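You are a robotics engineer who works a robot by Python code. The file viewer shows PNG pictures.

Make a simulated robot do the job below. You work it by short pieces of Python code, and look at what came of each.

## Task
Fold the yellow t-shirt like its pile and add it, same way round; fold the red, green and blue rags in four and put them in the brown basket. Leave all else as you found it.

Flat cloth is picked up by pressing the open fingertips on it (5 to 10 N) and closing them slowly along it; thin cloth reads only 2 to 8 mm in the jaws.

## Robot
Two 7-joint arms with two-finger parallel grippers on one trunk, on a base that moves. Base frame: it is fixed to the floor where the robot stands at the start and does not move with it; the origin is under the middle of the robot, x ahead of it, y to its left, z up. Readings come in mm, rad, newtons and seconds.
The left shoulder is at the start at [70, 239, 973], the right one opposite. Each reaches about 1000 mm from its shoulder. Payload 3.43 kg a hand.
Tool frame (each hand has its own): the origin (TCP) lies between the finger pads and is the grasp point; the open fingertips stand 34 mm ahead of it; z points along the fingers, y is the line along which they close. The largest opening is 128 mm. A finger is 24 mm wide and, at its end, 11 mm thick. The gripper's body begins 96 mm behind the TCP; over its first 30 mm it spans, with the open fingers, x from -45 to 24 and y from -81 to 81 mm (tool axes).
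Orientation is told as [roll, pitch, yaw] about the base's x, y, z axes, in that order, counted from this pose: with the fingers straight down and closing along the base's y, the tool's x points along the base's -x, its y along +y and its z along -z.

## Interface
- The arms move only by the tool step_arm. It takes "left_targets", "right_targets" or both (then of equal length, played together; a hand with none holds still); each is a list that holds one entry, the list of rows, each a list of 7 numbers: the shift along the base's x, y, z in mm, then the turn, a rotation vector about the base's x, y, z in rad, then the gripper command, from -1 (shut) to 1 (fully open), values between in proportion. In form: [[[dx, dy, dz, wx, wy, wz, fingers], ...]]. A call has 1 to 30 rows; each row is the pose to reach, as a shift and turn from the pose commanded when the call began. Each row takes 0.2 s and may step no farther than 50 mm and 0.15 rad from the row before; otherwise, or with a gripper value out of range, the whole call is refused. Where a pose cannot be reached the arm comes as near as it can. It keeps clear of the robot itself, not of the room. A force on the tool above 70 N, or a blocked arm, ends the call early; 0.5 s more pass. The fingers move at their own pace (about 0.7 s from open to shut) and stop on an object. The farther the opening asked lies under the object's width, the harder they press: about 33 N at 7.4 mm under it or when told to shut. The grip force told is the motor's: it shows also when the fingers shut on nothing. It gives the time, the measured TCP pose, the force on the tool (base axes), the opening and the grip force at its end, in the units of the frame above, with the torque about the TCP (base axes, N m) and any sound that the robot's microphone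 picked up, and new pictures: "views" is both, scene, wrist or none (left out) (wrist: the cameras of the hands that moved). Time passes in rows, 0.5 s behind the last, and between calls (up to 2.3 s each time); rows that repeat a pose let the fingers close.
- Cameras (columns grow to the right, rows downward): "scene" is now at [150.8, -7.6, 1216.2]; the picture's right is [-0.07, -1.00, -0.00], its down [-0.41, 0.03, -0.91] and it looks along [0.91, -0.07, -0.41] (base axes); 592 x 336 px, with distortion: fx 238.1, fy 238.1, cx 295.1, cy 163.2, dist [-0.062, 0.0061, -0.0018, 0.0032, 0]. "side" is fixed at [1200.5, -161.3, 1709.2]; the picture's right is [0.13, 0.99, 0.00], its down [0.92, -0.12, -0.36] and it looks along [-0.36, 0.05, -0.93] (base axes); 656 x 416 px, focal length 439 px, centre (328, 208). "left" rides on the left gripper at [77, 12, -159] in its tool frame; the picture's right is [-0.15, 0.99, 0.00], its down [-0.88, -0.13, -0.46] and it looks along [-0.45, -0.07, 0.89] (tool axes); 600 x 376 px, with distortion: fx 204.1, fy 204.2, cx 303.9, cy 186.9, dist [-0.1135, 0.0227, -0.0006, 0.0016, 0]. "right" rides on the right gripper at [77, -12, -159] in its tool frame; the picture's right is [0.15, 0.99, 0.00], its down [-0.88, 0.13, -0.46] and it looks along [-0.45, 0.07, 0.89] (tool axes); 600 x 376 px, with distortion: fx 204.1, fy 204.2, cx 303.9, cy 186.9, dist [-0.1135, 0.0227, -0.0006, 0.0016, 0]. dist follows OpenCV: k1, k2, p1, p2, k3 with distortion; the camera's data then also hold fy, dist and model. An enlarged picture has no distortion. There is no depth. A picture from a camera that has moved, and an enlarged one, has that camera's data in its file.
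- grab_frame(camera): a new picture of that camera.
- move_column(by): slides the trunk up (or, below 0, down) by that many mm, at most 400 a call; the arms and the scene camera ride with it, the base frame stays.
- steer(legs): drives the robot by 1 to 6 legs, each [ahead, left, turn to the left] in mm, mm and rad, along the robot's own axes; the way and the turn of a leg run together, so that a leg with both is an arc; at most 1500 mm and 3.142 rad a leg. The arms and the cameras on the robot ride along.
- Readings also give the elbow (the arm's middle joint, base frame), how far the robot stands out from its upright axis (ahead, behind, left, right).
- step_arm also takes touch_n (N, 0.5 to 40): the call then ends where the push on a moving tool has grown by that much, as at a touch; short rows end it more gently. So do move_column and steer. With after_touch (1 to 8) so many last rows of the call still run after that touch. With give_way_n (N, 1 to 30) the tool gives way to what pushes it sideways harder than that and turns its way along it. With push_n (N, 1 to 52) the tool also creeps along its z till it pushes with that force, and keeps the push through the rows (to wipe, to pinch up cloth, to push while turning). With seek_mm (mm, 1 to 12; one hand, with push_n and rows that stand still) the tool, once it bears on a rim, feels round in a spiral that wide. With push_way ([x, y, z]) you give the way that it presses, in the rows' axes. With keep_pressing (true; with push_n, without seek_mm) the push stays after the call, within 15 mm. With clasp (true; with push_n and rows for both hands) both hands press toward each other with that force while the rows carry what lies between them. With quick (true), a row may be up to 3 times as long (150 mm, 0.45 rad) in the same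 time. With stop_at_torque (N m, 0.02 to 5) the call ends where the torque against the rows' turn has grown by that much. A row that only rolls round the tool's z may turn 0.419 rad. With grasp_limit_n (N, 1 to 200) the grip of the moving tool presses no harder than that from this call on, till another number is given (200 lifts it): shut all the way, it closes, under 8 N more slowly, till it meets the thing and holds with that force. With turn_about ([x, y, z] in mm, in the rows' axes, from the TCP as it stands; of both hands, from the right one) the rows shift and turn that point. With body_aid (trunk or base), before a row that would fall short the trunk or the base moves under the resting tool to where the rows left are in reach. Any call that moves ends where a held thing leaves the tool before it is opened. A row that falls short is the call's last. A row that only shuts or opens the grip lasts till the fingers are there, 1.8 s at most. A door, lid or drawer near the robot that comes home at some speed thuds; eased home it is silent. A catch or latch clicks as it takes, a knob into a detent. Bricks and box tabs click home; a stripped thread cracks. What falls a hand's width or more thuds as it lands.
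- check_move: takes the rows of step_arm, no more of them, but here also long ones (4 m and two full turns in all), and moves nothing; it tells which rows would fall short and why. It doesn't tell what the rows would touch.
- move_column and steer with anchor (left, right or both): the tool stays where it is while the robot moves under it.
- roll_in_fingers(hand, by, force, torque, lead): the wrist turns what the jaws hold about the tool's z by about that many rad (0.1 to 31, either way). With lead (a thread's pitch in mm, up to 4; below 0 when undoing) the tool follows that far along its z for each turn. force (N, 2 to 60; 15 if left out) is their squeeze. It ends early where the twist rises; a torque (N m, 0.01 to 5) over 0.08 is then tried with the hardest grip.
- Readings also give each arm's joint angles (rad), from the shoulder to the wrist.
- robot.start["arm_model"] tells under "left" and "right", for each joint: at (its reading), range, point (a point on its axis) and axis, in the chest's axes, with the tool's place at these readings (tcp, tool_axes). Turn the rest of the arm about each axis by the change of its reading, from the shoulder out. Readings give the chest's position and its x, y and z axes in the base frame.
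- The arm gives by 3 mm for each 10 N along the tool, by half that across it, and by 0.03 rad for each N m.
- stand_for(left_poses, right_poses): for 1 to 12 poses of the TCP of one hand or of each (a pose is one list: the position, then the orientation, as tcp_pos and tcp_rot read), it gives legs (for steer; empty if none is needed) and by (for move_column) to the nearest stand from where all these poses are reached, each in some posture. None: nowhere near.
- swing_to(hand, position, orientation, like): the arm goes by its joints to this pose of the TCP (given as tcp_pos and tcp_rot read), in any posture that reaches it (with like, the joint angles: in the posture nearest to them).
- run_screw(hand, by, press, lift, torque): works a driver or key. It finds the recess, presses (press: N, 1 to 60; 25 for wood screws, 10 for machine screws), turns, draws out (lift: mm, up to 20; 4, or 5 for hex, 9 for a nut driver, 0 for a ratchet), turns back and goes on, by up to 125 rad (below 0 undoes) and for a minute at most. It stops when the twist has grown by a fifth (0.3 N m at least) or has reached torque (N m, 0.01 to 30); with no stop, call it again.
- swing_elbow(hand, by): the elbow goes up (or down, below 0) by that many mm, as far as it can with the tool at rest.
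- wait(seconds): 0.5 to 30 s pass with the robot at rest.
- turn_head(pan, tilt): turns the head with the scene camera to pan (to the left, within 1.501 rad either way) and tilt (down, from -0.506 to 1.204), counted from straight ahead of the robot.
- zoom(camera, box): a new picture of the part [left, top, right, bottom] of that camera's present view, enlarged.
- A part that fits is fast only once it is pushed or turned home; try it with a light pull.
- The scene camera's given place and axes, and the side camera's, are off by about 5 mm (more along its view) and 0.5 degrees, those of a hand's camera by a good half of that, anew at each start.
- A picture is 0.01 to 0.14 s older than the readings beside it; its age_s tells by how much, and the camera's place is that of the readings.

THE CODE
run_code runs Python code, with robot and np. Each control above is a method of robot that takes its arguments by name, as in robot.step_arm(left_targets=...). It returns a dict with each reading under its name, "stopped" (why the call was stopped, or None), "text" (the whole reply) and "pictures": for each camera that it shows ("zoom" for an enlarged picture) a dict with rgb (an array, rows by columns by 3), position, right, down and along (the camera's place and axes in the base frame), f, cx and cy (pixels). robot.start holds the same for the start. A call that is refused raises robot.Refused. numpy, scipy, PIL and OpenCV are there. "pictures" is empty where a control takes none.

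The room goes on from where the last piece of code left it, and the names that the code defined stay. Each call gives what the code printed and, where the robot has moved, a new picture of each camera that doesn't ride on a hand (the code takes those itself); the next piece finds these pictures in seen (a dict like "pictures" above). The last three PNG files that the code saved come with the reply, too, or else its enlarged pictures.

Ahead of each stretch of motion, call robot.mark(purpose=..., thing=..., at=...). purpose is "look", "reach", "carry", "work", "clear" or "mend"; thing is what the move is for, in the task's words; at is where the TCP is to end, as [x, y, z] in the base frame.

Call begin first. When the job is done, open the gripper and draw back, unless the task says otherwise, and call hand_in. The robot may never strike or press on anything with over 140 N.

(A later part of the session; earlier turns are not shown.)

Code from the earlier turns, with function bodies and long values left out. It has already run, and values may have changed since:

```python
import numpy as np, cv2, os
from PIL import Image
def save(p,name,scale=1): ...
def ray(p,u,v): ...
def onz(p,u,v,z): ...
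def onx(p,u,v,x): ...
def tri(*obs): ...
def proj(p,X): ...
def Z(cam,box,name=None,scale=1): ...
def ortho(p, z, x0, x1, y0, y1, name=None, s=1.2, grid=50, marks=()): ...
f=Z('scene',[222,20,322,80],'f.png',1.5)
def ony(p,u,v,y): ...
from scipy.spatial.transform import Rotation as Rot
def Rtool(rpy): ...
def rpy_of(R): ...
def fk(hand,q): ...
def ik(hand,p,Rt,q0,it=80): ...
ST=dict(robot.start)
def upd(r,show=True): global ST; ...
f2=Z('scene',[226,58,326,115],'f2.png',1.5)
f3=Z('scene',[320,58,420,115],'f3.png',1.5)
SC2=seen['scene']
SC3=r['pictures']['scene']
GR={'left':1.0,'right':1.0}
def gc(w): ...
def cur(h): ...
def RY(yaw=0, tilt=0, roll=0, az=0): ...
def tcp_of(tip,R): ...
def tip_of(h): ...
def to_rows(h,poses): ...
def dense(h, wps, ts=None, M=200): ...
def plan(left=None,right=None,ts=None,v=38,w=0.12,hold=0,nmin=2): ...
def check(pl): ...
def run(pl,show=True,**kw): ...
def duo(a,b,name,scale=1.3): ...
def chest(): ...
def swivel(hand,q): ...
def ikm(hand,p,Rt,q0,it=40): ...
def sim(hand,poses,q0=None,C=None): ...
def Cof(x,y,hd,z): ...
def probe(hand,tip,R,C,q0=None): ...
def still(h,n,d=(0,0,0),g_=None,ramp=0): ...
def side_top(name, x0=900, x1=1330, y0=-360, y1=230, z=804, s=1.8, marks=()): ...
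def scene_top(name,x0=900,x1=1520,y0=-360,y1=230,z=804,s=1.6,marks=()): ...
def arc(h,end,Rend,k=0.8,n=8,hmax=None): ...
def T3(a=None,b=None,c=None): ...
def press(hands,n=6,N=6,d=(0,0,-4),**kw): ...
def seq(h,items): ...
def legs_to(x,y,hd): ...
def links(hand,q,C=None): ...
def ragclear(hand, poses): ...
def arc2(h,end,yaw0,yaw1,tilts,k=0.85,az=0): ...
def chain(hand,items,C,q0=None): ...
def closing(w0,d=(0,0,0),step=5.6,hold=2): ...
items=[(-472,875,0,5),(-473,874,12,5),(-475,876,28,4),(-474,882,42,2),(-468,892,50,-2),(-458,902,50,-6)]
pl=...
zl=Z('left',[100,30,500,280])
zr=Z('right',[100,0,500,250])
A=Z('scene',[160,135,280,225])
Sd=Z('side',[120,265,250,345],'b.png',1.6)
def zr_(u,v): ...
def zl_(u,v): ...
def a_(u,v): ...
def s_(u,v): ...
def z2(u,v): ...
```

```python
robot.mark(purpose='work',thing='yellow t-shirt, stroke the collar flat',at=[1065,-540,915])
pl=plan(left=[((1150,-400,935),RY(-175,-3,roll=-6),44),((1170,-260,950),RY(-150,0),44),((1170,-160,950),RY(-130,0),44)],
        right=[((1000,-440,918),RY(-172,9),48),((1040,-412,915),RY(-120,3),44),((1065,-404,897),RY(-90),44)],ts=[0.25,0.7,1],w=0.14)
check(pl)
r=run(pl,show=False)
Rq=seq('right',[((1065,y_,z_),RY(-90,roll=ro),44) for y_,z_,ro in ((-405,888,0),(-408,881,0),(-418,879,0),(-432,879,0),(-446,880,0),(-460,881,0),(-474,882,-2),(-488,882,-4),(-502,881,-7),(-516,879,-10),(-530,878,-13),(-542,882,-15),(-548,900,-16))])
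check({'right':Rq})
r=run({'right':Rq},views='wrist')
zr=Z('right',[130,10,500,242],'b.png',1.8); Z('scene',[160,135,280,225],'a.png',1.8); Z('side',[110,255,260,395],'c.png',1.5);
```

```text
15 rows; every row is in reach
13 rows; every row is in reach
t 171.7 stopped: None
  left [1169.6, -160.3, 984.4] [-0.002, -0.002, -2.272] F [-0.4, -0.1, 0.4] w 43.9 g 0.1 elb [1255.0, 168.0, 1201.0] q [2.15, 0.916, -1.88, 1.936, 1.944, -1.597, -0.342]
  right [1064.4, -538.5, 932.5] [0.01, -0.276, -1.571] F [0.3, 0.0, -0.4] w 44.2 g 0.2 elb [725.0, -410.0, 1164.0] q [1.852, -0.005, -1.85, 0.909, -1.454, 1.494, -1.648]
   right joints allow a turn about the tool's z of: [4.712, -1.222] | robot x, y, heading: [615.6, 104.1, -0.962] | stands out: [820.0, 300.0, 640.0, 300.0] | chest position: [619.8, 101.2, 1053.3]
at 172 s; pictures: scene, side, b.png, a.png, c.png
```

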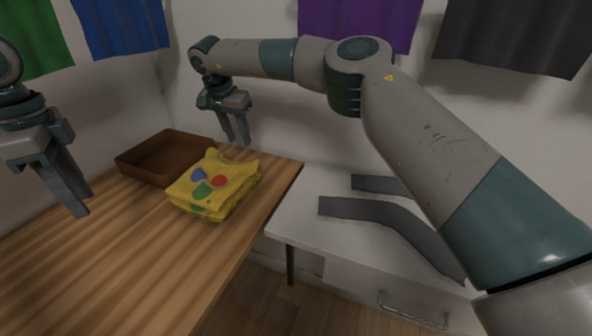

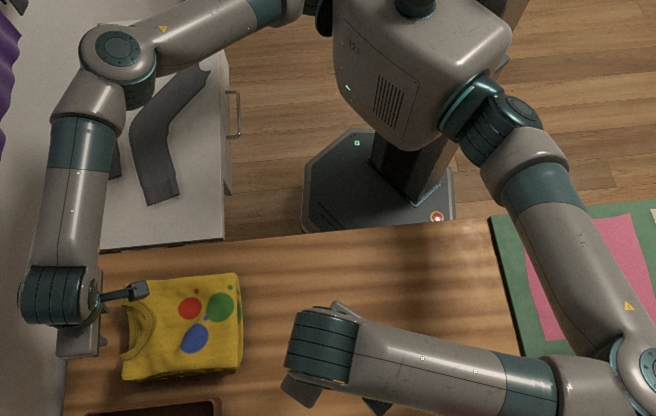

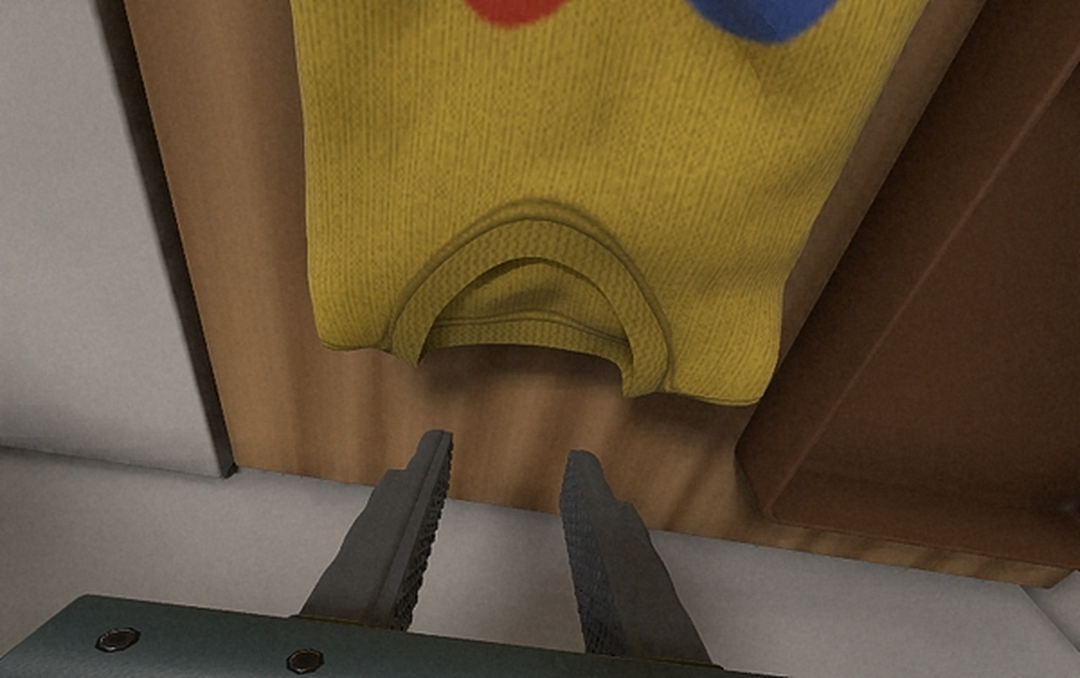

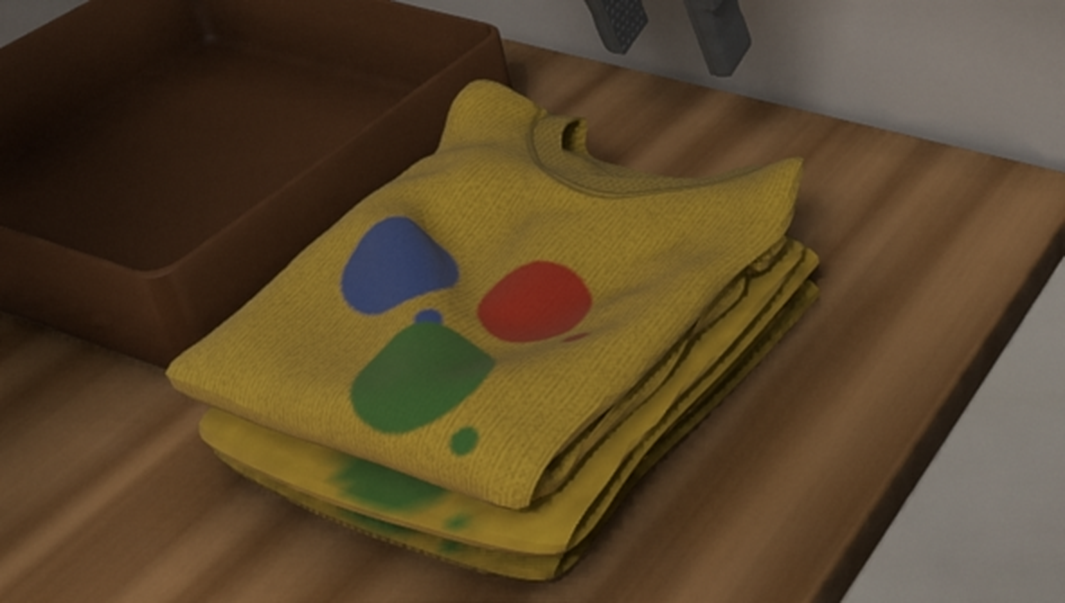

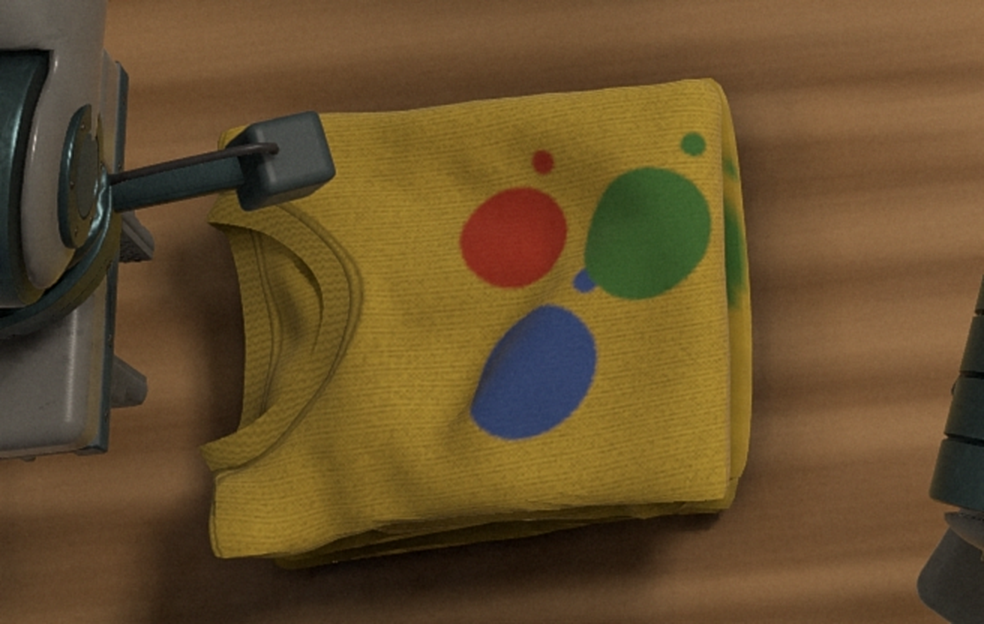

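```python
A=Z('scene',[160,135,280,225]); Sd=Z('side',[110,255,260,395])
print('far ear',tri((zr,760/1.8,403/1.8),(A,480/1.8,81/1.8),(Sd,217/1.5,555/1.5)))
print('near ear',tri((zr,322/1.8,345/1.8),(A,802/1.8,158/1.8)))
print('far collar tip',tri((zr,627/1.8,396/1.8),(Sd,201/1.5,447/1.5)))
print('near collar tip',tri((zr,416/1.8,366/1.8),(Sd,207/1.5,222/1.5)))
print('blue',tri((A,400/1.8,264/1.8),(Sd,533/1.5,372/1.5)),'red',tri((A,534/1.8,301/1.8),(Sd,513/1.5,237/1.5)))
print('fold corners',tri((A,167/1.8,375/1.8),(Sd,730/1.5,497/1.5)),tri((A,528/1.8,500/1.8),(Sd,716/1.5,82/1.5)))
save(Sd,'c.png')
```

```text
far ear (array([1155.21543773, -515.35241852,  885.79640116]), [6.1, 5.9, 2.4])
near ear (array([ 984.33274354, -519.78455478,  879.74895652]), [5.2, 5.2])
far collar tip (array([1113.36489532, -533.8085091 ,  855.60970609]), [3.7, 3.7])
near collar tip (array([1006.99711561, -567.29858367,  787.93970606]), [2.2, 2.2])
blue (array([1102.05219613, -396.02247096,  880.31907922]), [2.4, 2.4]) red (array([1044.89899605, -405.34453908,  870.86204357]), [1.8, 1.8])
fold corners (array([1159.71446543, -322.83602113,  862.55490396]), [2.8, 2.8]) (array([ 987.49224008, -318.43503511,  863.168789  ]), [2.2, 2.2])
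at 172 s; pictures: c.png
```

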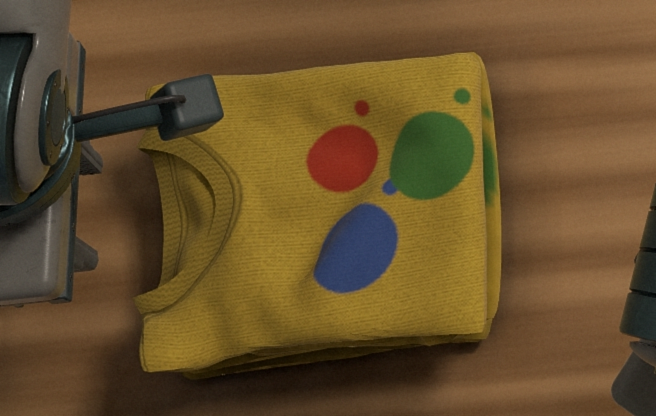

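```python
robot.mark(purpose='work',thing='yellow t-shirt, pat it flat',at=[1070,-503,890])
pl=plan(right=[((1068,-520,905),RY(-90,roll=-6),110),((1070,-503,898),RY(-90),128)],v=20,hold=1)
r=run(pl,show=False)
rows=[[0,0,-dz,0,0,0,1] for dz in (10,20,28,34,39,43)]+[[0,0,-20,0,0,0,1],[0,8,0,0,0,0,1]]
r=upd(robot.step_arm(right_targets=[rows],touch_n=5,after_touch=2)); GR['right']=1.0
pl=plan(right=[((1072,-450,906),RY(-90),70),((1074,-395,893),RY(-90),52)],v=30)
r=run(pl,show=False)
rows=[[0,0,-dz,0,0,0,gc(52)] for dz in (10,19,26,31,35,38)]+[[0,0,-15,0,0,0,gc(52)],[0,6,12,0,0,0,gc(52)]]
r=upd(robot.step_arm(right_targets=[rows],touch_n=5,after_touch=2))
Z('scene',[160,135,280,225],'a.png',1.8); save(robot.grab_frame(camera='right')['pictures']['right'],'b.png',1.6)
```

```text
t 177.6 stopped: None
  left [1169.8, -160.5, 984.3] [-0.002, -0.002, -2.272] F [0.2, 0.0, 0.1] w 43.9 g 0.1 elb [1255.0, 168.0, 1202.0] q [2.15, 0.916, -1.88, 1.936, 1.944, -1.597, -0.342]
  right [1070.7, -495.1, 931.8] [-0.005, -0.003, -1.569] F [0.6, -1.1, 0.4] w 127.8 g 0.0 elb [742.0, -401.0, 1145.0] q [1.799, -0.049, -1.735, 0.745, -1.293, 1.621, -1.751]
   right joints allow a turn about the tool's z of: [4.887, -1.222] | robot x, y, heading: [615.6, 104.1, -0.962] | stands out: [810.0, 300.0, 640.0, 300.0] | chest position: [620.0, 101.0, 1053.3]
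t 183.4 stopped: None
  left [1169.8, -160.5, 984.3] [-0.002, -0.002, -2.272] F [0.0, -0.2, 0.9] w 43.9 g 0.0 elb [1255.0, 168.0, 1201.0] q [2.152, 0.916, -1.88, 1.934, 1.946, -1.599, -0.344]
  right [1073.9, -389.2, 939.4] [0.002, -0.005, -1.569] F [0.4, 0.2, -0.5] w 51.7 g 0.1 elb [732.0, -402.0, 1170.0] q [1.859, -0.026, -1.719, 1.098, -1.251, 1.564, -1.429]
   right joints allow a turn about the tool's z of: [4.712, -1.571] | robot x, y, heading: [615.6, 104.1, -0.962] | stands out: [720.0, 300.0, 640.0, 300.0] | chest position: [619.9, 101.3, 1052.3]
at 183 s; pictures: scene, side, a.png, b.png
```

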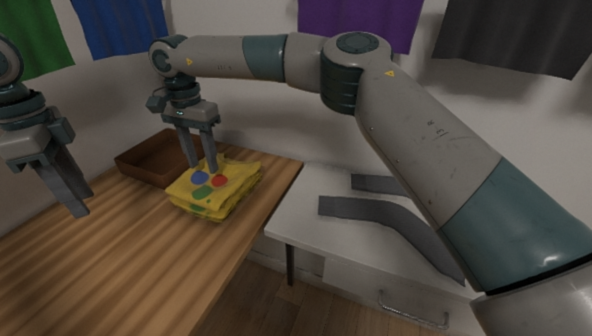

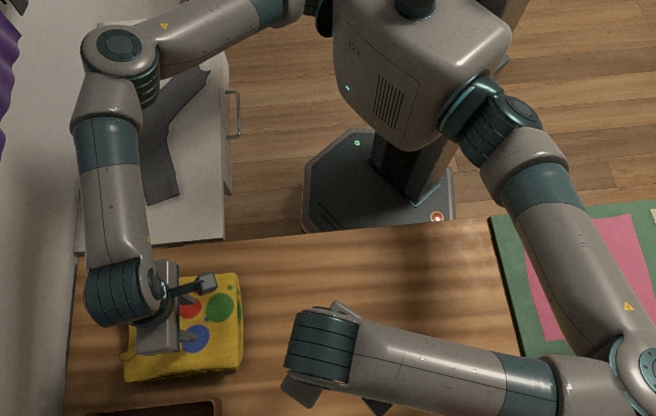

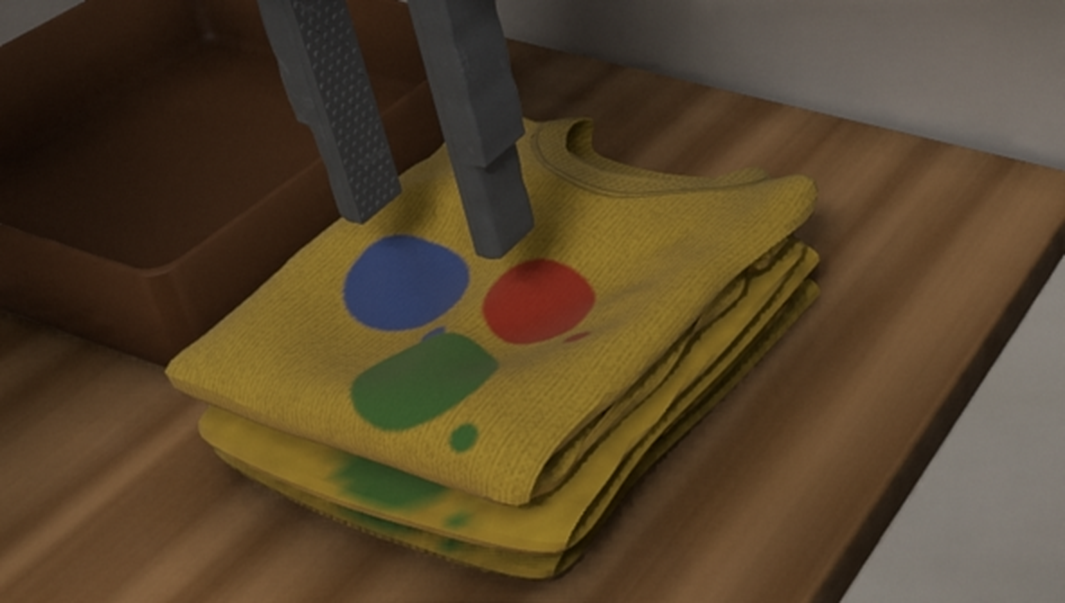

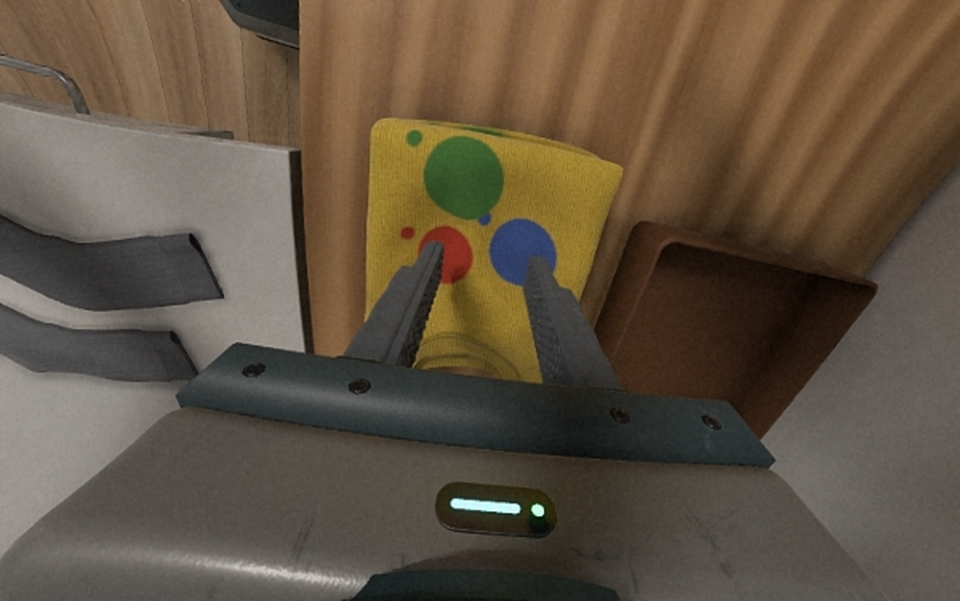

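```python
bl=Z('scene',[0,0,200,113],'a.png',1.7)
im=Image.fromarray(SC3['rgb'][0:100,140:460]).resize((320*4,400),Image.LANCZOS); im.save('b.png')
im=Image.fromarray(SC2['rgb'][55:115,230:420]).resize((190*7,60*7),Image.LANCZOS); im.save('c.png')
```

```text
at 183 s; pictures: a.png, b.png, c.png
```

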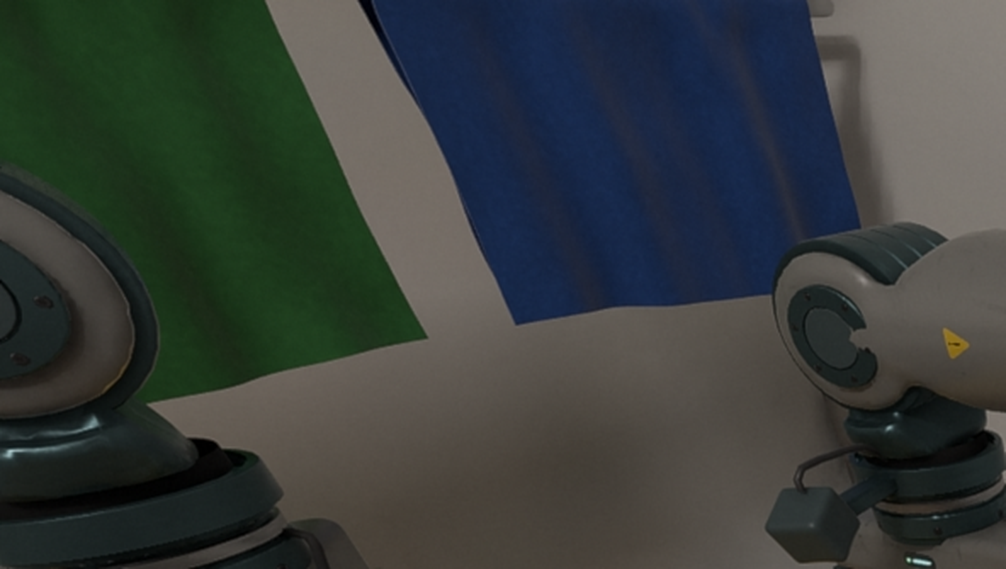

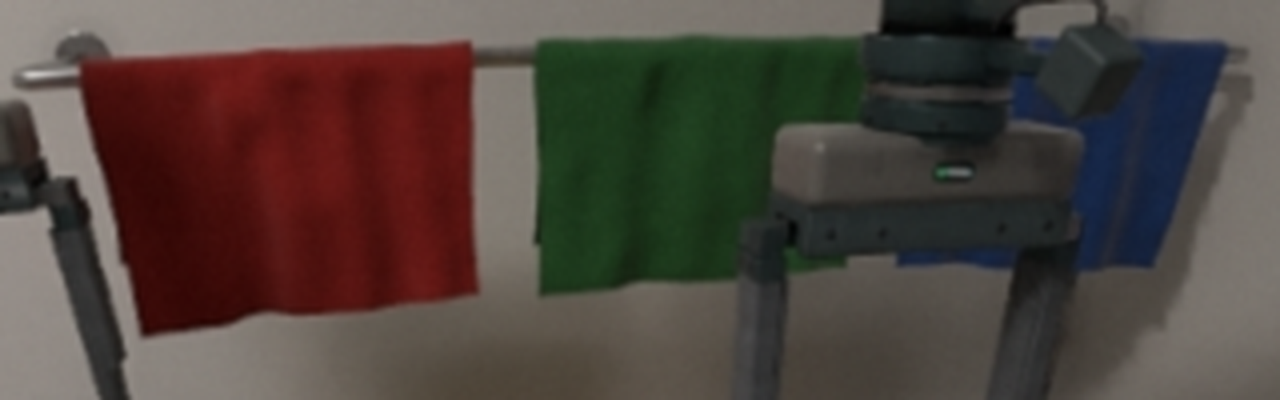

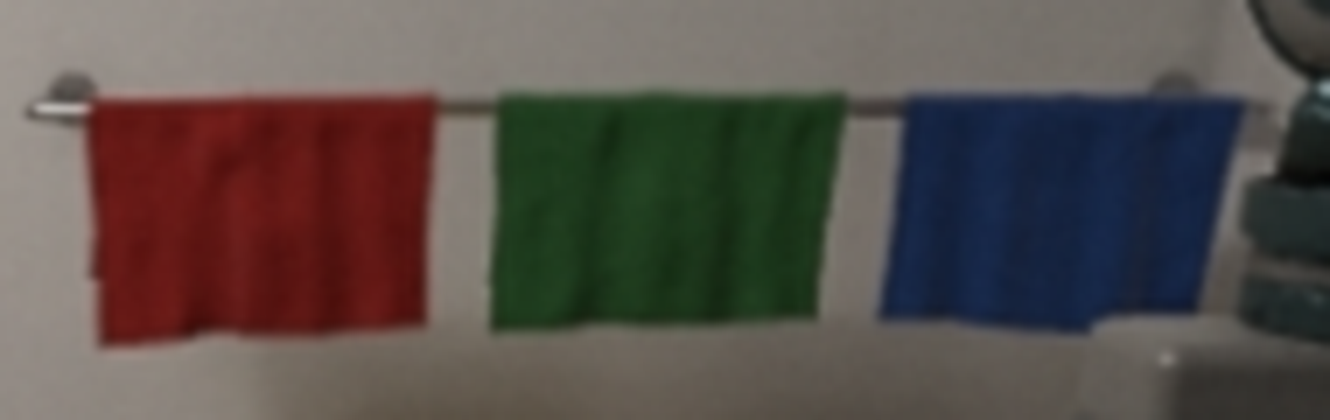

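```python
def s3(u,v): return (SC3,140+(u+.5)/4-.5,(v+.5)/4-.5)
print('red L',tri((f,204/1.5,436/1.5),(f2,172/1.5,412/1.5),s3(143,337)))
print('red R',tri((f,601/1.5,413/1.5),(f2,579/1.5,387/1.5),s3(479,293)))
print('green L',tri((f,673/1.5,421/1.5),(f2,652/1.5,395/1.5),s3(539,296)))
print('green R',tri((f3,239/1.5,378/1.5),s3(846,266),(bl,428/1.7,338/1.7)))
print('blue L',tri((f3,309/1.5,380/1.5),s3(897,266),(bl,516/1.7,325/1.7)))
print('blue R',onx(SC3,140+1155/4,266/4,1312), onx(f3,706/1.5,372/1.5,1312))
print('rail L',tri((f,111/1.5,133/1.5),(f2,78/1.5,115/1.5),s3(14,77)),'rail R',tri((f3,812/1.5,112/1.5),s3(1247,51),(bl,833/1.7,8/1.7)))
Rh={'left':RY(-90,90),'right':RY(90,90)}
def RP(h,pitch,az=0):
    return (Rot.from_euler('y',-pitch,degrees=True)*Rot.from_euler('z',az,degrees=True)).as_matrix()@Rh[h]
print(RP('left',20).round(2),RP('right',20).round(2))
qRn=[1.75,0.6,-1.7,1.6,0.3,-0.8,0.8]; qLn=[1.75,0.6,-1.7,1.6,0.3,-0.8,0.8]
def routine(C,yl,yr,az,yd,qL,qR):
    for h_,y_,y2,q0 in(('left',yl,yd+100,qL),('right',yr,yd-100,qR)):
        it=[('grasp',(1345,y_,1175),RP(h_,25,az)),('off',(1130,y_,1170),RP(h_,5,az)),('touch',(1130,y2,1060),RP(h_,-10,az)),('far',(1275,y2,930),RP(h_,-35,az)),('end',(1150,y2,812),RP(h_,-45,az))]
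        if h_=='right': it+=[('pinch',(1200,yd,802),RY(0)),('bask1',(1385,-470,905),RY(90,38)),('bask2',(1285,-470,825),RY(90,28))]
        chain(h_,it,C,q0)
for st in ((510,20,-0.25,990),):
    C=Cof(*st); print(st)
    print('red');routine(C,143,-57,0,0,qLn,qRn); print('green');routine(C,-130,-330,-10,-170,qLn,qRn); print('blue');routine(C,-390,-590,-25,-170,qLn,qRn)
```

```text
red L (array([1332.43114292,  157.33219801, 1155.3543945 ]), [0.7, 1.2, 2.0])
red R (array([1338.70086124,  -72.69313939, 1165.37552296]), [1.6, 1.9, 3.1])
green L (array([1337.42624344, -115.0594322 , 1160.6504346 ]), [1.7, 1.5, 2.8])
green R (array([1353.20688667, -358.03883868, 1162.96894578]), [1.8, 1.0, 2.3])
blue L (array([1347.76507078, -398.89996964, 1162.22647389]), [1.8, 1.5, 2.5])
blue R [1312.         -618.21503532 1160.26663396] [1312.         -623.26736943 1171.79393184]
rail L (array([1343.21421442,  194.56526916, 1310.85292275]), [0.9, 0.8, 1.4]) rail R (array([1346.42211997, -677.42508484, 1311.56899143]), [0.7, 2.9, 2.8])
[[ 0.   -0.34  0.94]
 [ 1.    0.    0.  ]
 [-0.    0.94  0.34]] [[ 0.    0.34  0.94]
 [-1.    0.    0.  ]
 [-0.   -0.94  0.34]]
(510, 20, -0.25, 990)
red
    l grasp 0 0.0 [ 984.  455. 1118.] [ 2.04  0.84 -2.01  1.99 -0.23 -1.42  0.29]
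    l off 34 0.09 [ 875.  459. 1269.] [ 2.63  0.76 -2.16  2.49  0.6  -1.73  0.42]
    l touch 33 0.09 [ 909.  383. 1288.] [ 2.54  0.57 -2.21  2.49  0.79 -1.68  0.65]
    l far 0 0.0 [ 976.  413. 1187.] [ 2.23  0.7  -2.17  2.09  0.93 -1.26  0.21]
    l end 0 0.0 [1000.  403. 1147.] [ 2.09  0.69 -2.17  2.4   0.9  -1.41  0.49]
    r grasp 0 0.0 [ 912. -329. 1133.] [ 1.93  0.07 -1.9   1.49 -0.19 -1.24  0.47]
    r off 0 0.0 [ 841. -384. 1230.] [ 2.17  0.24 -1.68  2.2   0.44 -1.62  0.29]
    r touch 0 0.0 [ 845. -428. 1188.] [ 2.07  0.34 -1.72  2.28  0.57 -1.55  0.28]
    r far 0 0.0 [ 891. -393. 1129.] [ 1.91  0.23 -1.78  1.7   0.92 -1.14 -0.11]
    r end 0 0.0 [ 891. -419. 1091.] [ 1.83  0.29 -1.83  2.05  0.89 -1.3   0.12]
    r pinch 0 0.0 [ 944. -220. 1050.] [ 1.71 -0.19 -1.6   0.86  1.71 -1.62  0.81]
    r bask1 0 0.0 [ 887. -440. 1058.] [ 1.73  0.34 -1.53  0.6   1.57 -1.09 -1.56]
    r bask2 0 0.0 [ 826. -526. 1037.] [ 1.69  0.59 -1.61  1.11  1.52 -1.17 -1.28]
green
    l grasp 0 0.0 [1035.  235. 1153.] [ 2.    0.3  -2.01  1.66 -0.1  -1.43  0.33]
    l off 0 0.0 [ 891.  197. 1335.] [ 2.54  0.13 -2.07  2.17  0.74 -1.62  0.64]
    l touch 0 0.0 [ 930.  244. 1305.] [ 2.44  0.25 -2.09  2.35  0.81 -1.58  0.73]
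    l far 0 0.0 [ 999.  282. 1217.] [ 2.2   0.38 -2.17  1.91  0.96 -1.08  0.36]
    l end 0 0.0 [1022.  257. 1181.] [ 2.09  0.34 -2.16  2.2   0.93 -1.23  0.66]
    r grasp 0 0.0 [ 840. -490. 1105.] [ 1.89  0.49 -1.89  1.57 -0.3  -1.09  0.52]
    r off 0 0.0 [ 693. -572. 1183.] [ 2.25  0.81 -1.9   2.29  0.34 -1.31  0.19]
    r touch 0 0.0 [ 752. -529. 1191.] [ 2.18  0.65 -1.92  2.34  0.53 -1.43  0.24]
    r far 0 0.0 [ 835. -466. 1159.] [ 2.03  0.43 -1.99  1.75  0.94 -1.06 -0.14]
    r end 0 0.0 [ 821. -502. 1128.] [ 1.97  0.53 -2.06  2.1   0.88 -1.21  0.05]
    r pinch 0 0.0 [ 919. -359. 1076.] [ 1.78  0.14 -1.76  1.1   1.83 -1.53  0.69]
    r bask1 0 0.0 [ 886. -439. 1065.] [ 1.75  0.34 -1.62  0.59  1.65 -1.06 -1.56]
    r bask2 0 0.0 [ 825. -525. 1051.] [ 1.74  0.59 -1.71  1.11  1.59 -1.12 -1.28]
blue
    l grasp 0 0.0 [1006.   41. 1095.] [ 1.84 -0.16 -1.87  0.96 -0.16 -0.95  0.26]
    l off 0 0.0 [ 993.   45. 1139.] [ 1.92 -0.15 -1.52  1.57  0.27 -1.55 -0.03]
    l touch 0 0.0 [1015.  353. 1158.] [ 2.04  0.58 -1.69  2.44  0.53 -1.57  0.28]
    l far 0 0.0 [1030.  379. 1090.] [ 1.86  0.66 -1.75  1.97  0.81 -1.06  0.05]
    l end 0 0.0 [1042.  372. 1040.] [ 1.72  0.65 -1.78  2.27  0.7  -1.24  0.34]
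    r grasp 0 0.0 [ 793. -548. 1078.] [ 1.84  0.67 -1.86  1.27 -0.32 -0.88  0.61]
    r off 0 0.0 [ 589. -634. 1115.] [ 2.27  1.13 -2.01  2.02  0.29 -1.02  0.01]
    r touch 0 0.0 [ 782. -435. 1261.] [ 2.33  0.38 -2.09  2.26  0.72 -1.64  0.48]
    r far 0 0.0 [ 863. -390. 1192.] [ 2.1   0.23 -2.13  1.67  1.   -1.26  0.02]
    r end 0 0.0 [ 863. -420. 1163.] [ 2.04  0.3  -2.17  2.04  0.98 -1.4   0.22]
    r pinch 0 0.0 [ 919. -357. 1083.] [ 1.8   0.13 -1.79  1.1   1.86 -1.51  0.68]
    r bask1 0 0.0 [ 886. -439. 1066.] [ 1.76  0.34 -1.64  0.59  1.67 -1.05 -1.57]
    r bask2 0 0.0 [ 825. -524. 1054.] [ 1.75  0.59 -1.74  1.11  1.61 -1.11 -1.28]
at 183 s; pictures: none, as the robot has not moved
```

```python
def legs_to(x,y,hd):
    bx,by,h0=ST['robot x, y, heading']; dl=hd-h0; k=1 if abs(dl)<1e-3 else (dl/2)/np.sin(dl/2)
    d=k*Rot.from_euler('z',-h0-dl/2).apply([x-bx,y-by,0]); return [[float(d[0]),float(d[1]),float(dl)]]
robot.mark(purpose='reach',thing='red rag',at=[1290,-55,1150])
r=upd(robot.steer(legs=legs_to(505,20,-0.25)),show=False)
r=upd(robot.move_column(by=-55))
Z('scene',[110,120,450,330],'a.png',1.7); Z('side',[100,250,280,400],'b.png',1.4);
```

```text
t 187.4 stopped: None
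  left [1099.1, 179.5, 929.6] [-0.002, -0.002, -1.566] F [-0.5, -0.3, -0.2] w 43.9 g 0.1 elb [950.0, 485.0, 1146.0] q [2.152, 0.916, -1.88, 1.932, 1.948, -1.6, -0.346]
  right [1173.3, -56.9, 884.8] [0.002, -0.005, -0.862] F [0.2, 0.7, 0.4] w 51.7 g 0.1 elb [922.0, -290.0, 1115.0] q [1.861, -0.024, -1.719, 1.103, -1.25, 1.564, -1.428]
   robot x, y, heading: [507.9, 20.6, -0.254] | stands out: [720.0, 300.0, 640.0, 300.0] | chest position: [510.5, 21.5, 996.9]
at 187 s; pictures: scene, side, a.png, b.png
```

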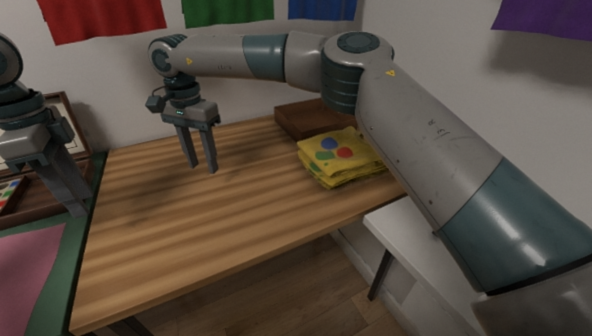

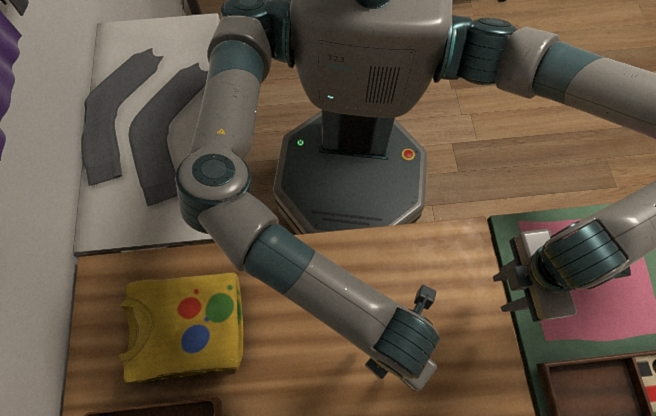

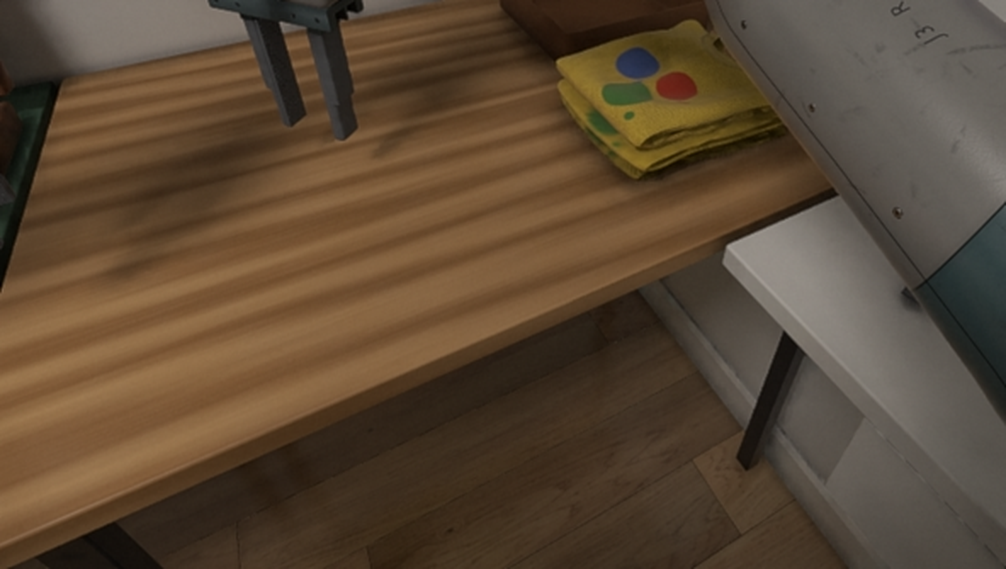

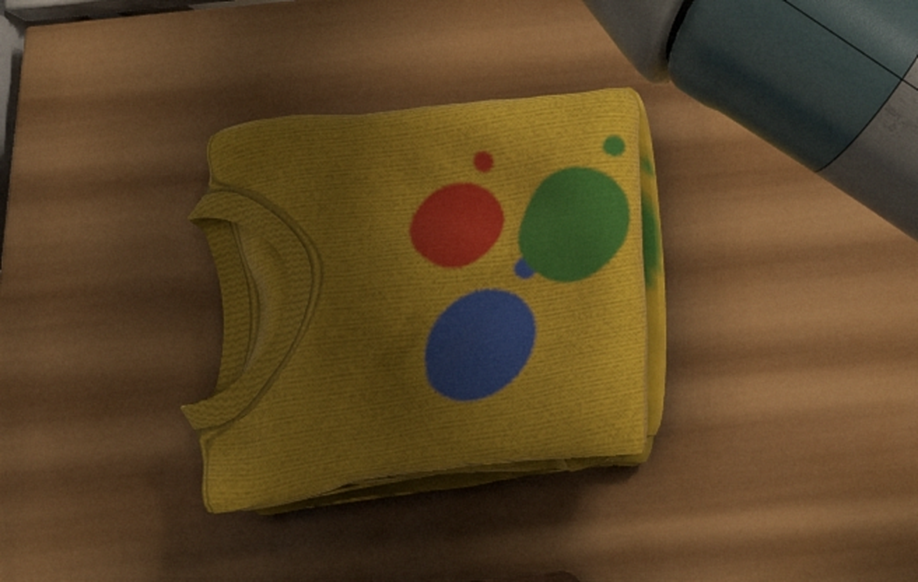

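```python
import inspect
a=robot.grab_frame(camera='scene')['pictures']['scene']; save(a,'a.png',2)
b=robot.grab_frame(camera='side')['pictures']['side']; save(b,'b.png',1.8)
```

```text
at 187 s; pictures: a.png, b.png
```

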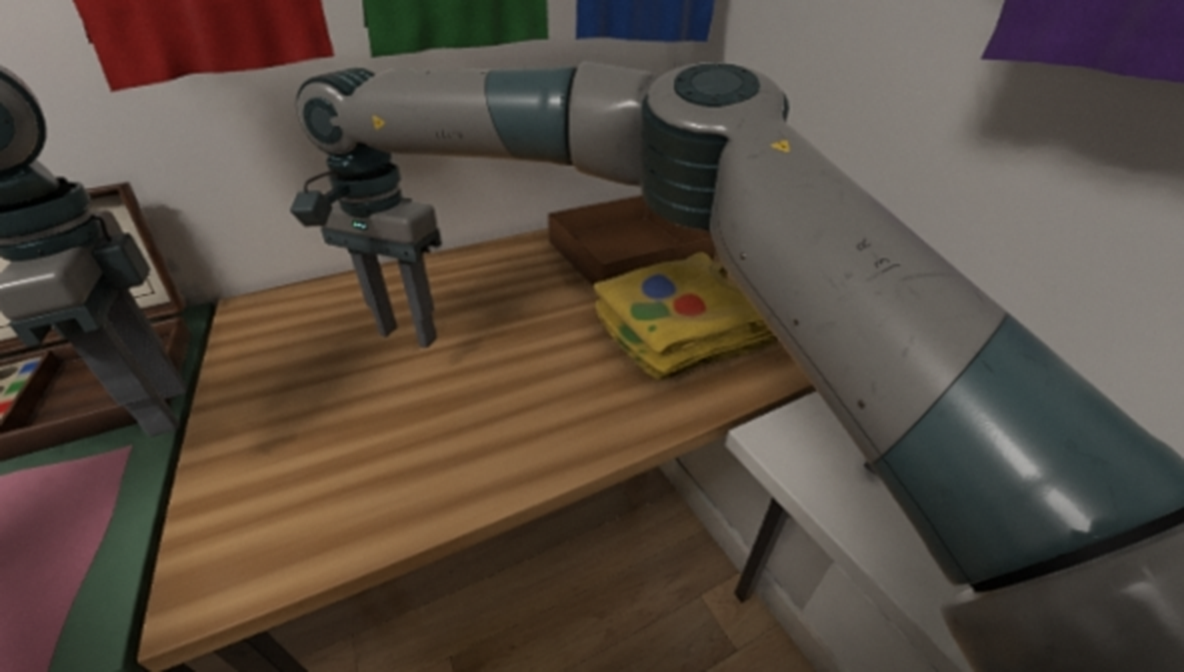

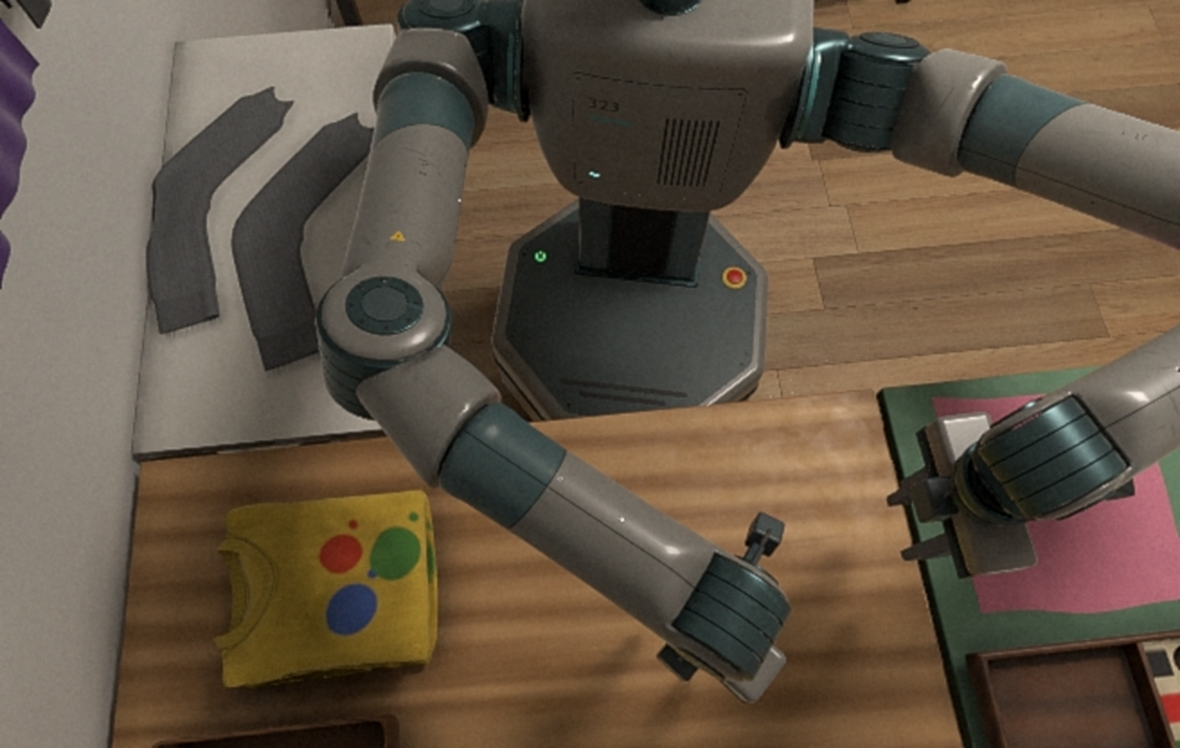

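```python
def seqs(h,y,yd,az,pg):
    return [('grasp',(1355,y,1150),RP(h,pg,az)),
            ('off',(1190,yd,1095),RP(h,0,0)),
            ('mid',(1335,yd,950),RP(h,-35,0)),
            ('end',(1200,yd,812),RP(h,-45,0))]
for C,nm in ((chest(),'now'),(Cof(570,20,-0.2,1000),'570')):
  for pg in (25,40):
    print(nm,pg)
    chain('left',seqs('left',130,100,0,pg),C)
    for q0 in ([1.85,0.1,-1.7,1.5,-0.1,-1.2,0.45],[1.3,0.1,-1.0,1.5,-0.5,-1.0,0.45]):
        chain('right',seqs('right',-50,-80,0,pg),C,q0)
```

```text
now 25
    l grasp 0 0.0 [ 995.  438. 1116.] [ 2.    0.79 -2.06  1.95 -0.27 -1.45  0.35]
    l off 0 0.0 [ 942.  401. 1247.] [ 2.4   0.64 -2.21  2.45  0.48 -1.72  0.51]
    l mid 0 0.0 [ 982.  400. 1189.] [ 2.2   0.67 -2.17  1.88  0.97 -1.14  0.07]
    l end 0 0.0 [1001.  410. 1139.] [ 2.05  0.71 -2.17  2.24  0.89 -1.33  0.36]
    r grasp 0 0.0 [ 921. -324. 1094.] [ 1.82  0.06 -1.83  1.43 -0.28 -1.21  0.42]
    r off 0 0.0 [ 869. -409. 1157.] [ 1.97  0.28 -1.71  2.11  0.31 -1.51  0.22]
    r mid 0 0.0 [ 908. -348. 1119.] [ 1.87  0.12 -1.73  1.42  0.97 -1.07 -0.28]
    r end 0 0.0 [ 903. -392. 1077.] [ 1.77  0.22 -1.8   1.86  0.9  -1.24  0.01]
    r grasp 0 0.0 [ 930. -327.  962.] [ 1.47  0.06 -1.31  1.43 -0.51 -1.04 -0.02]
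    r off 0 0.0 [ 908. -399.  983.] [ 1.51  0.23 -1.21  2.11  0.11 -1.63 -0.33]
    r mid 0 0.0 [ 929. -336.  983.] [ 1.51  0.08 -1.17  1.42  0.63 -1.41 -0.62]
    r end 0 0.0 [ 903. -388.  911.] [ 1.34  0.21 -1.28  1.86  0.66 -1.62 -0.37]
now 40
    l grasp 0 0.0 [1012.  418. 1090.] [ 1.91  0.74 -2.12  1.82 -0.59 -1.56  0.49]
    l off 0 0.0 [ 953.  409. 1228.] [ 2.34  0.67 -2.13  2.45  0.46 -1.75  0.45]
    l mid 0 0.0 [ 982.  400. 1189.] [ 2.2   0.67 -2.17  1.88  0.97 -1.14  0.07]
    l end 0 0.0 [1001.  410. 1139.] [ 2.05  0.71 -2.17  2.24  0.89 -1.33  0.36]
    r grasp 0 0.0 [ 934. -300. 1053.] [ 1.72 -0.01 -1.89  1.26 -0.61 -1.3   0.61]
    r off 0 0.0 [ 873. -411. 1146.] [ 1.94  0.28 -1.68  2.11  0.3  -1.52  0.18]
    r mid 0 0.0 [ 910. -350. 1110.] [ 1.84  0.12 -1.69  1.42  0.95 -1.1  -0.3 ]
    r end 0 0.0 [ 904. -395. 1064.] [ 1.74  0.23 -1.76  1.86  0.89 -1.28 -0.02]
    r grasp 0 0.0 [ 931. -304.  924.] [ 1.38  0.   -1.31  1.26 -0.99 -0.99  0.28]
    r off 0 0.0 [ 910. -388.  955.] [ 1.44  0.2  -1.13  2.11  0.07 -1.64 -0.42]
    r mid 0 0.0 [ 931. -326.  963.] [ 1.45  0.05 -1.08  1.42  0.57 -1.45 -0.68]
    r end 0 0.0 [ 903. -387.  909.] [ 1.34  0.21 -1.27  1.86  0.65 -1.62 -0.37]
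570 25
    l grasp 0 0.0 [1039.  444. 1140.] [ 2.05  0.74 -2.1   2.12 -0.24 -1.6   0.36]
    l off 32 0.09 [ 961.  360. 1309.] [ 2.52  0.47 -2.27  2.49  0.61 -1.77  0.74]
    l mid 0 0.0 [1021.  407. 1213.] [ 2.24  0.63 -2.18  2.04  0.96 -1.21  0.2 ]
    l end 0 0.0 [1054.  397. 1158.] [ 2.06  0.62 -2.17  2.39  0.88 -1.4   0.52]
    r grasp 0 0.0 [ 986. -355. 1112.] [ 1.85  0.18 -1.84  1.73 -0.25 -1.42  0.35]
    r off 0 0.0 [ 925. -397. 1213.] [ 2.12  0.31 -1.82  2.33  0.4  -1.67  0.39]
    r mid 0 0.0 [ 961. -376. 1161.] [ 1.98  0.24 -1.83  1.72  0.96 -1.14 -0.05]
    r end 0 0.0 [ 970. -397. 1115.] [ 1.87  0.28 -1.9   2.1   0.89 -1.31  0.24]
    r grasp 0 0.0 [ 998. -358.  953.] [ 1.43  0.18 -1.3   1.73 -0.47 -1.24 -0.14]
    r off 0 0.0 [ 987. -397.  997.] [ 1.53  0.27 -1.21  2.33  0.13 -1.86 -0.29]
    r mid 0 0.0 [ 986. -389. 1055.] [ 1.69  0.26 -1.45  1.72  0.79 -1.41 -0.28]
    r end 0 0.0 [ 977. -416.  990.] [ 1.54  0.33 -1.53  2.1   0.78 -1.6  -0.03]
570 40
    l grasp 0 0.0 [1059.  437. 1087.] [ 1.87  0.73 -2.06  2.   -0.62 -1.66  0.38]
    l off 32 0.09 [ 968.  366. 1301.] [ 2.49  0.49 -2.24  2.49  0.6  -1.79  0.72]
    l mid 0 0.0 [1021.  407. 1213.] [ 2.24  0.63 -2.18  2.04  0.96 -1.21  0.2 ]
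    l end 0 0.0 [1054.  397. 1158.] [ 2.06  0.62 -2.17  2.39  0.88 -1.4   0.52]
    r grasp 0 0.0 [1000. -338. 1073.] [ 1.76  0.13 -1.91  1.59 -0.58 -1.5   0.48]
    r off 0 0.0 [ 931. -402. 1198.] [ 2.07  0.32 -1.77  2.33  0.39 -1.69  0.35]
    r mid 0 0.0 [ 964. -379. 1154.] [ 1.95  0.25 -1.8   1.72  0.95 -1.16 -0.07]
    r end 0 0.0 [ 971. -400. 1105.] [ 1.84  0.29 -1.87  2.1   0.88 -1.33  0.22]
    r grasp 0 0.0 [ 995. -344.  911.] [ 1.33  0.15 -1.32  1.59 -0.9  -1.14  0.08]
    r off 0 0.0 [ 992. -369.  936.] [ 1.37  0.2  -1.05  2.33  0.03 -1.88 -0.5 ]
    r mid 0 0.0 [ 991. -384. 1024.] [ 1.6   0.25 -1.33  1.72  0.73 -1.48 -0.36]
    r end 0 0.0 [ 977. -416.  983.] [ 1.52  0.33 -1.51  2.1   0.77 -1.62 -0.04]
at 187 s; pictures: none, as the robot has not moved
```

```python
PG=35
c,Rc=chest()
qR0=np.array(ST['right_joint angles']); 
def jpath(h,qa,qb,n=12):
    for s in np.linspace(0,1,n+1):
        q=qa+(qb-qa)*s; x,R,P,A=fk(h,q); T=Rc@R
        print(round(s,2),'tip',(Rc@x+c+34*T[:,2]).round(),'wr',(Rc@P[5]+c).round(),'el',(Rc@P[3]+c).round(),'cam',(Rc@x+c+T@[77,-12,-159]).round(),q[4:].round(2))
for tip in ((1285,-50,1125),(1260,-130,1100)):
    qb,ep,er,el=probe('right',tip,RP('right',PG,0),chest(),[1.6,0.1,-1.5,1.5,-0.5,-1.2,0.3]); print(tip,qb,ep,er,el)
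    jpath('right',qR0,qb)
```

```text
(1285, -50, 1125) [ 1.55  0.13 -1.61  1.62 -0.67 -1.33  0.23] 0 0.0 [ 923. -357.  986.]
0.0 tip [1170.  -56.  854.] wr [1168.  -55. 1124.] el [ 923. -288. 1115.] cam [1109.   -5. 1047.] [-1.25  1.56 -1.43]
0.08 tip [1188.    5.  846.] wr [1163.  -54. 1108.] el [ 925. -294. 1105.] cam [1116.   20. 1041.] [-1.2   1.32 -1.29]
0.17 tip [1202.   64.  854.] wr [1157.  -52. 1093.] el [ 926. -300. 1095.] cam [1123.   40. 1045.] [-1.15  1.08 -1.15]
0.25 tip [1214.  115.  875.] wr [1150.  -51. 1079.] el [ 928. -306. 1084.] cam [1129.   54. 1056.] [-1.1   0.84 -1.01]
0.33 tip [1225.  154.  908.] wr [1142.  -50. 1064.] el [ 928. -312. 1074.] cam [1135.   59. 1070.] [-1.06  0.6  -0.88]
0.42 tip [1236.  179.  949.] wr [1135.  -49. 1051.] el [ 929. -318. 1063.] cam [1141.   54. 1086.] [-1.01  0.36 -0.74]
0.5 tip [1247.  188.  994.] wr [1126.  -49. 1038.] el [ 929. -323. 1052.] cam [1146.   40. 1099.] [-0.96  0.12 -0.6 ]
0.58 tip [1259.  181. 1038.] wr [1117.  -48. 1025.] el [ 929. -329. 1042.] cam [1151.   17. 1107.] [-0.91 -0.12 -0.46]
0.67 tip [1271.  157. 1077.] wr [1107.  -48. 1014.] el [ 929. -335. 1031.] cam [1152.  -11. 1107.] [-0.86 -0.37 -0.32]
0.75 tip [1282.  119. 1108.] wr [1097.  -48. 1002.] el [ 928. -340. 1020.] cam [1151.  -43. 1098.] [-0.82 -0.61 -0.18]
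0.83 tip [1289.   69. 1127.] wr [1087.  -48.  992.] el [ 927. -346. 1009.] cam [1145.  -74. 1081.] [-0.77 -0.85 -0.05]
0.92 tip [1291.   12. 1134.] wr [1076.  -48.  982.] el [ 925. -351.  999.] cam [1135. -103. 1056.] [-0.72 -1.09  0.09]
1.0 tip [1285.  -50. 1128.] wr [1064.  -49.  972.] el [ 924. -356.  988.] cam [1120. -126. 1026.] [-0.67 -1.33  0.23]
(1260, -130, 1100) [ 1.51  0.32 -1.63  1.78 -0.73 -1.32  0.27] 0 0.0 [ 890. -433.  970.]
0.0 tip [1170.  -56.  854.] wr [1168.  -55. 1124.] el [ 923. -288. 1115.] cam [1109.   -5. 1047.] [-1.25  1.56 -1.43]
0.08 tip [1187.   -3.  843.] wr [1162.  -61. 1106.] el [ 924. -301. 1104.] cam [1117.   12. 1039.] [-1.21  1.32 -1.29]
0.17 tip [1201.   47.  848.] wr [1156.  -67. 1088.] el [ 924. -313. 1092.] cam [1123.   25. 1040.] [-1.16  1.08 -1.14]
0.25 tip [1213.   90.  866.] wr [1148.  -73. 1071.] el [ 924. -326. 1080.] cam [1129.   32. 1048.] [-1.12  0.84 -1.  ]
0.33 tip [1223.  122.  895.] wr [1140.  -79. 1054.] el [ 923. -339. 1068.] cam [1135.   30. 1060.] [-1.08  0.6  -0.86]
0.42 tip [1234.  140.  933.] wr [1130.  -86. 1038.] el [ 921. -351. 1056.] cam [1139.   18. 1073.] [-1.03  0.36 -0.72]
0.5 tip [1244.  143.  974.] wr [1120.  -92. 1023.] el [ 919. -363. 1044.] cam [1143.   -3. 1083.] [-0.99  0.12 -0.58]
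0.58 tip [1254.  129. 1015.] wr [1108.  -98. 1008.] el [ 916. -375. 1031.] cam [1145.  -32. 1088.] [-0.95 -0.12 -0.44]
0.67 tip [1263.  100. 1052.] wr [1096. -104.  994.] el [ 912. -387. 1019.] cam [1144.  -67. 1086.] [-0.9  -0.36 -0.3 ]
0.75 tip [1271.   57. 1081.] wr [1083. -110.  981.] el [ 908. -398. 1007.] cam [1139. -105. 1075.] [-0.86 -0.6  -0.15]
0.83 tip [1274.    2. 1100.] wr [1069. -116.  969.] el [ 903. -409.  995.] cam [1130. -142. 1056.] [-0.82 -0.84 -0.01]
0.92 tip [1271.  -61. 1107.] wr [1055. -122.  957.] el [ 897. -420.  983.] cam [1115. -176. 1031.] [-0.77 -1.08  0.13]
1.0 tip [1261. -129. 1101.] wr [1040. -128.  946.] el [ 891. -431.  971.] cam [1096. -206. 1000.] [-0.73 -1.32  0.27]
at 187 s; pictures: none, as the robot has not moved
```

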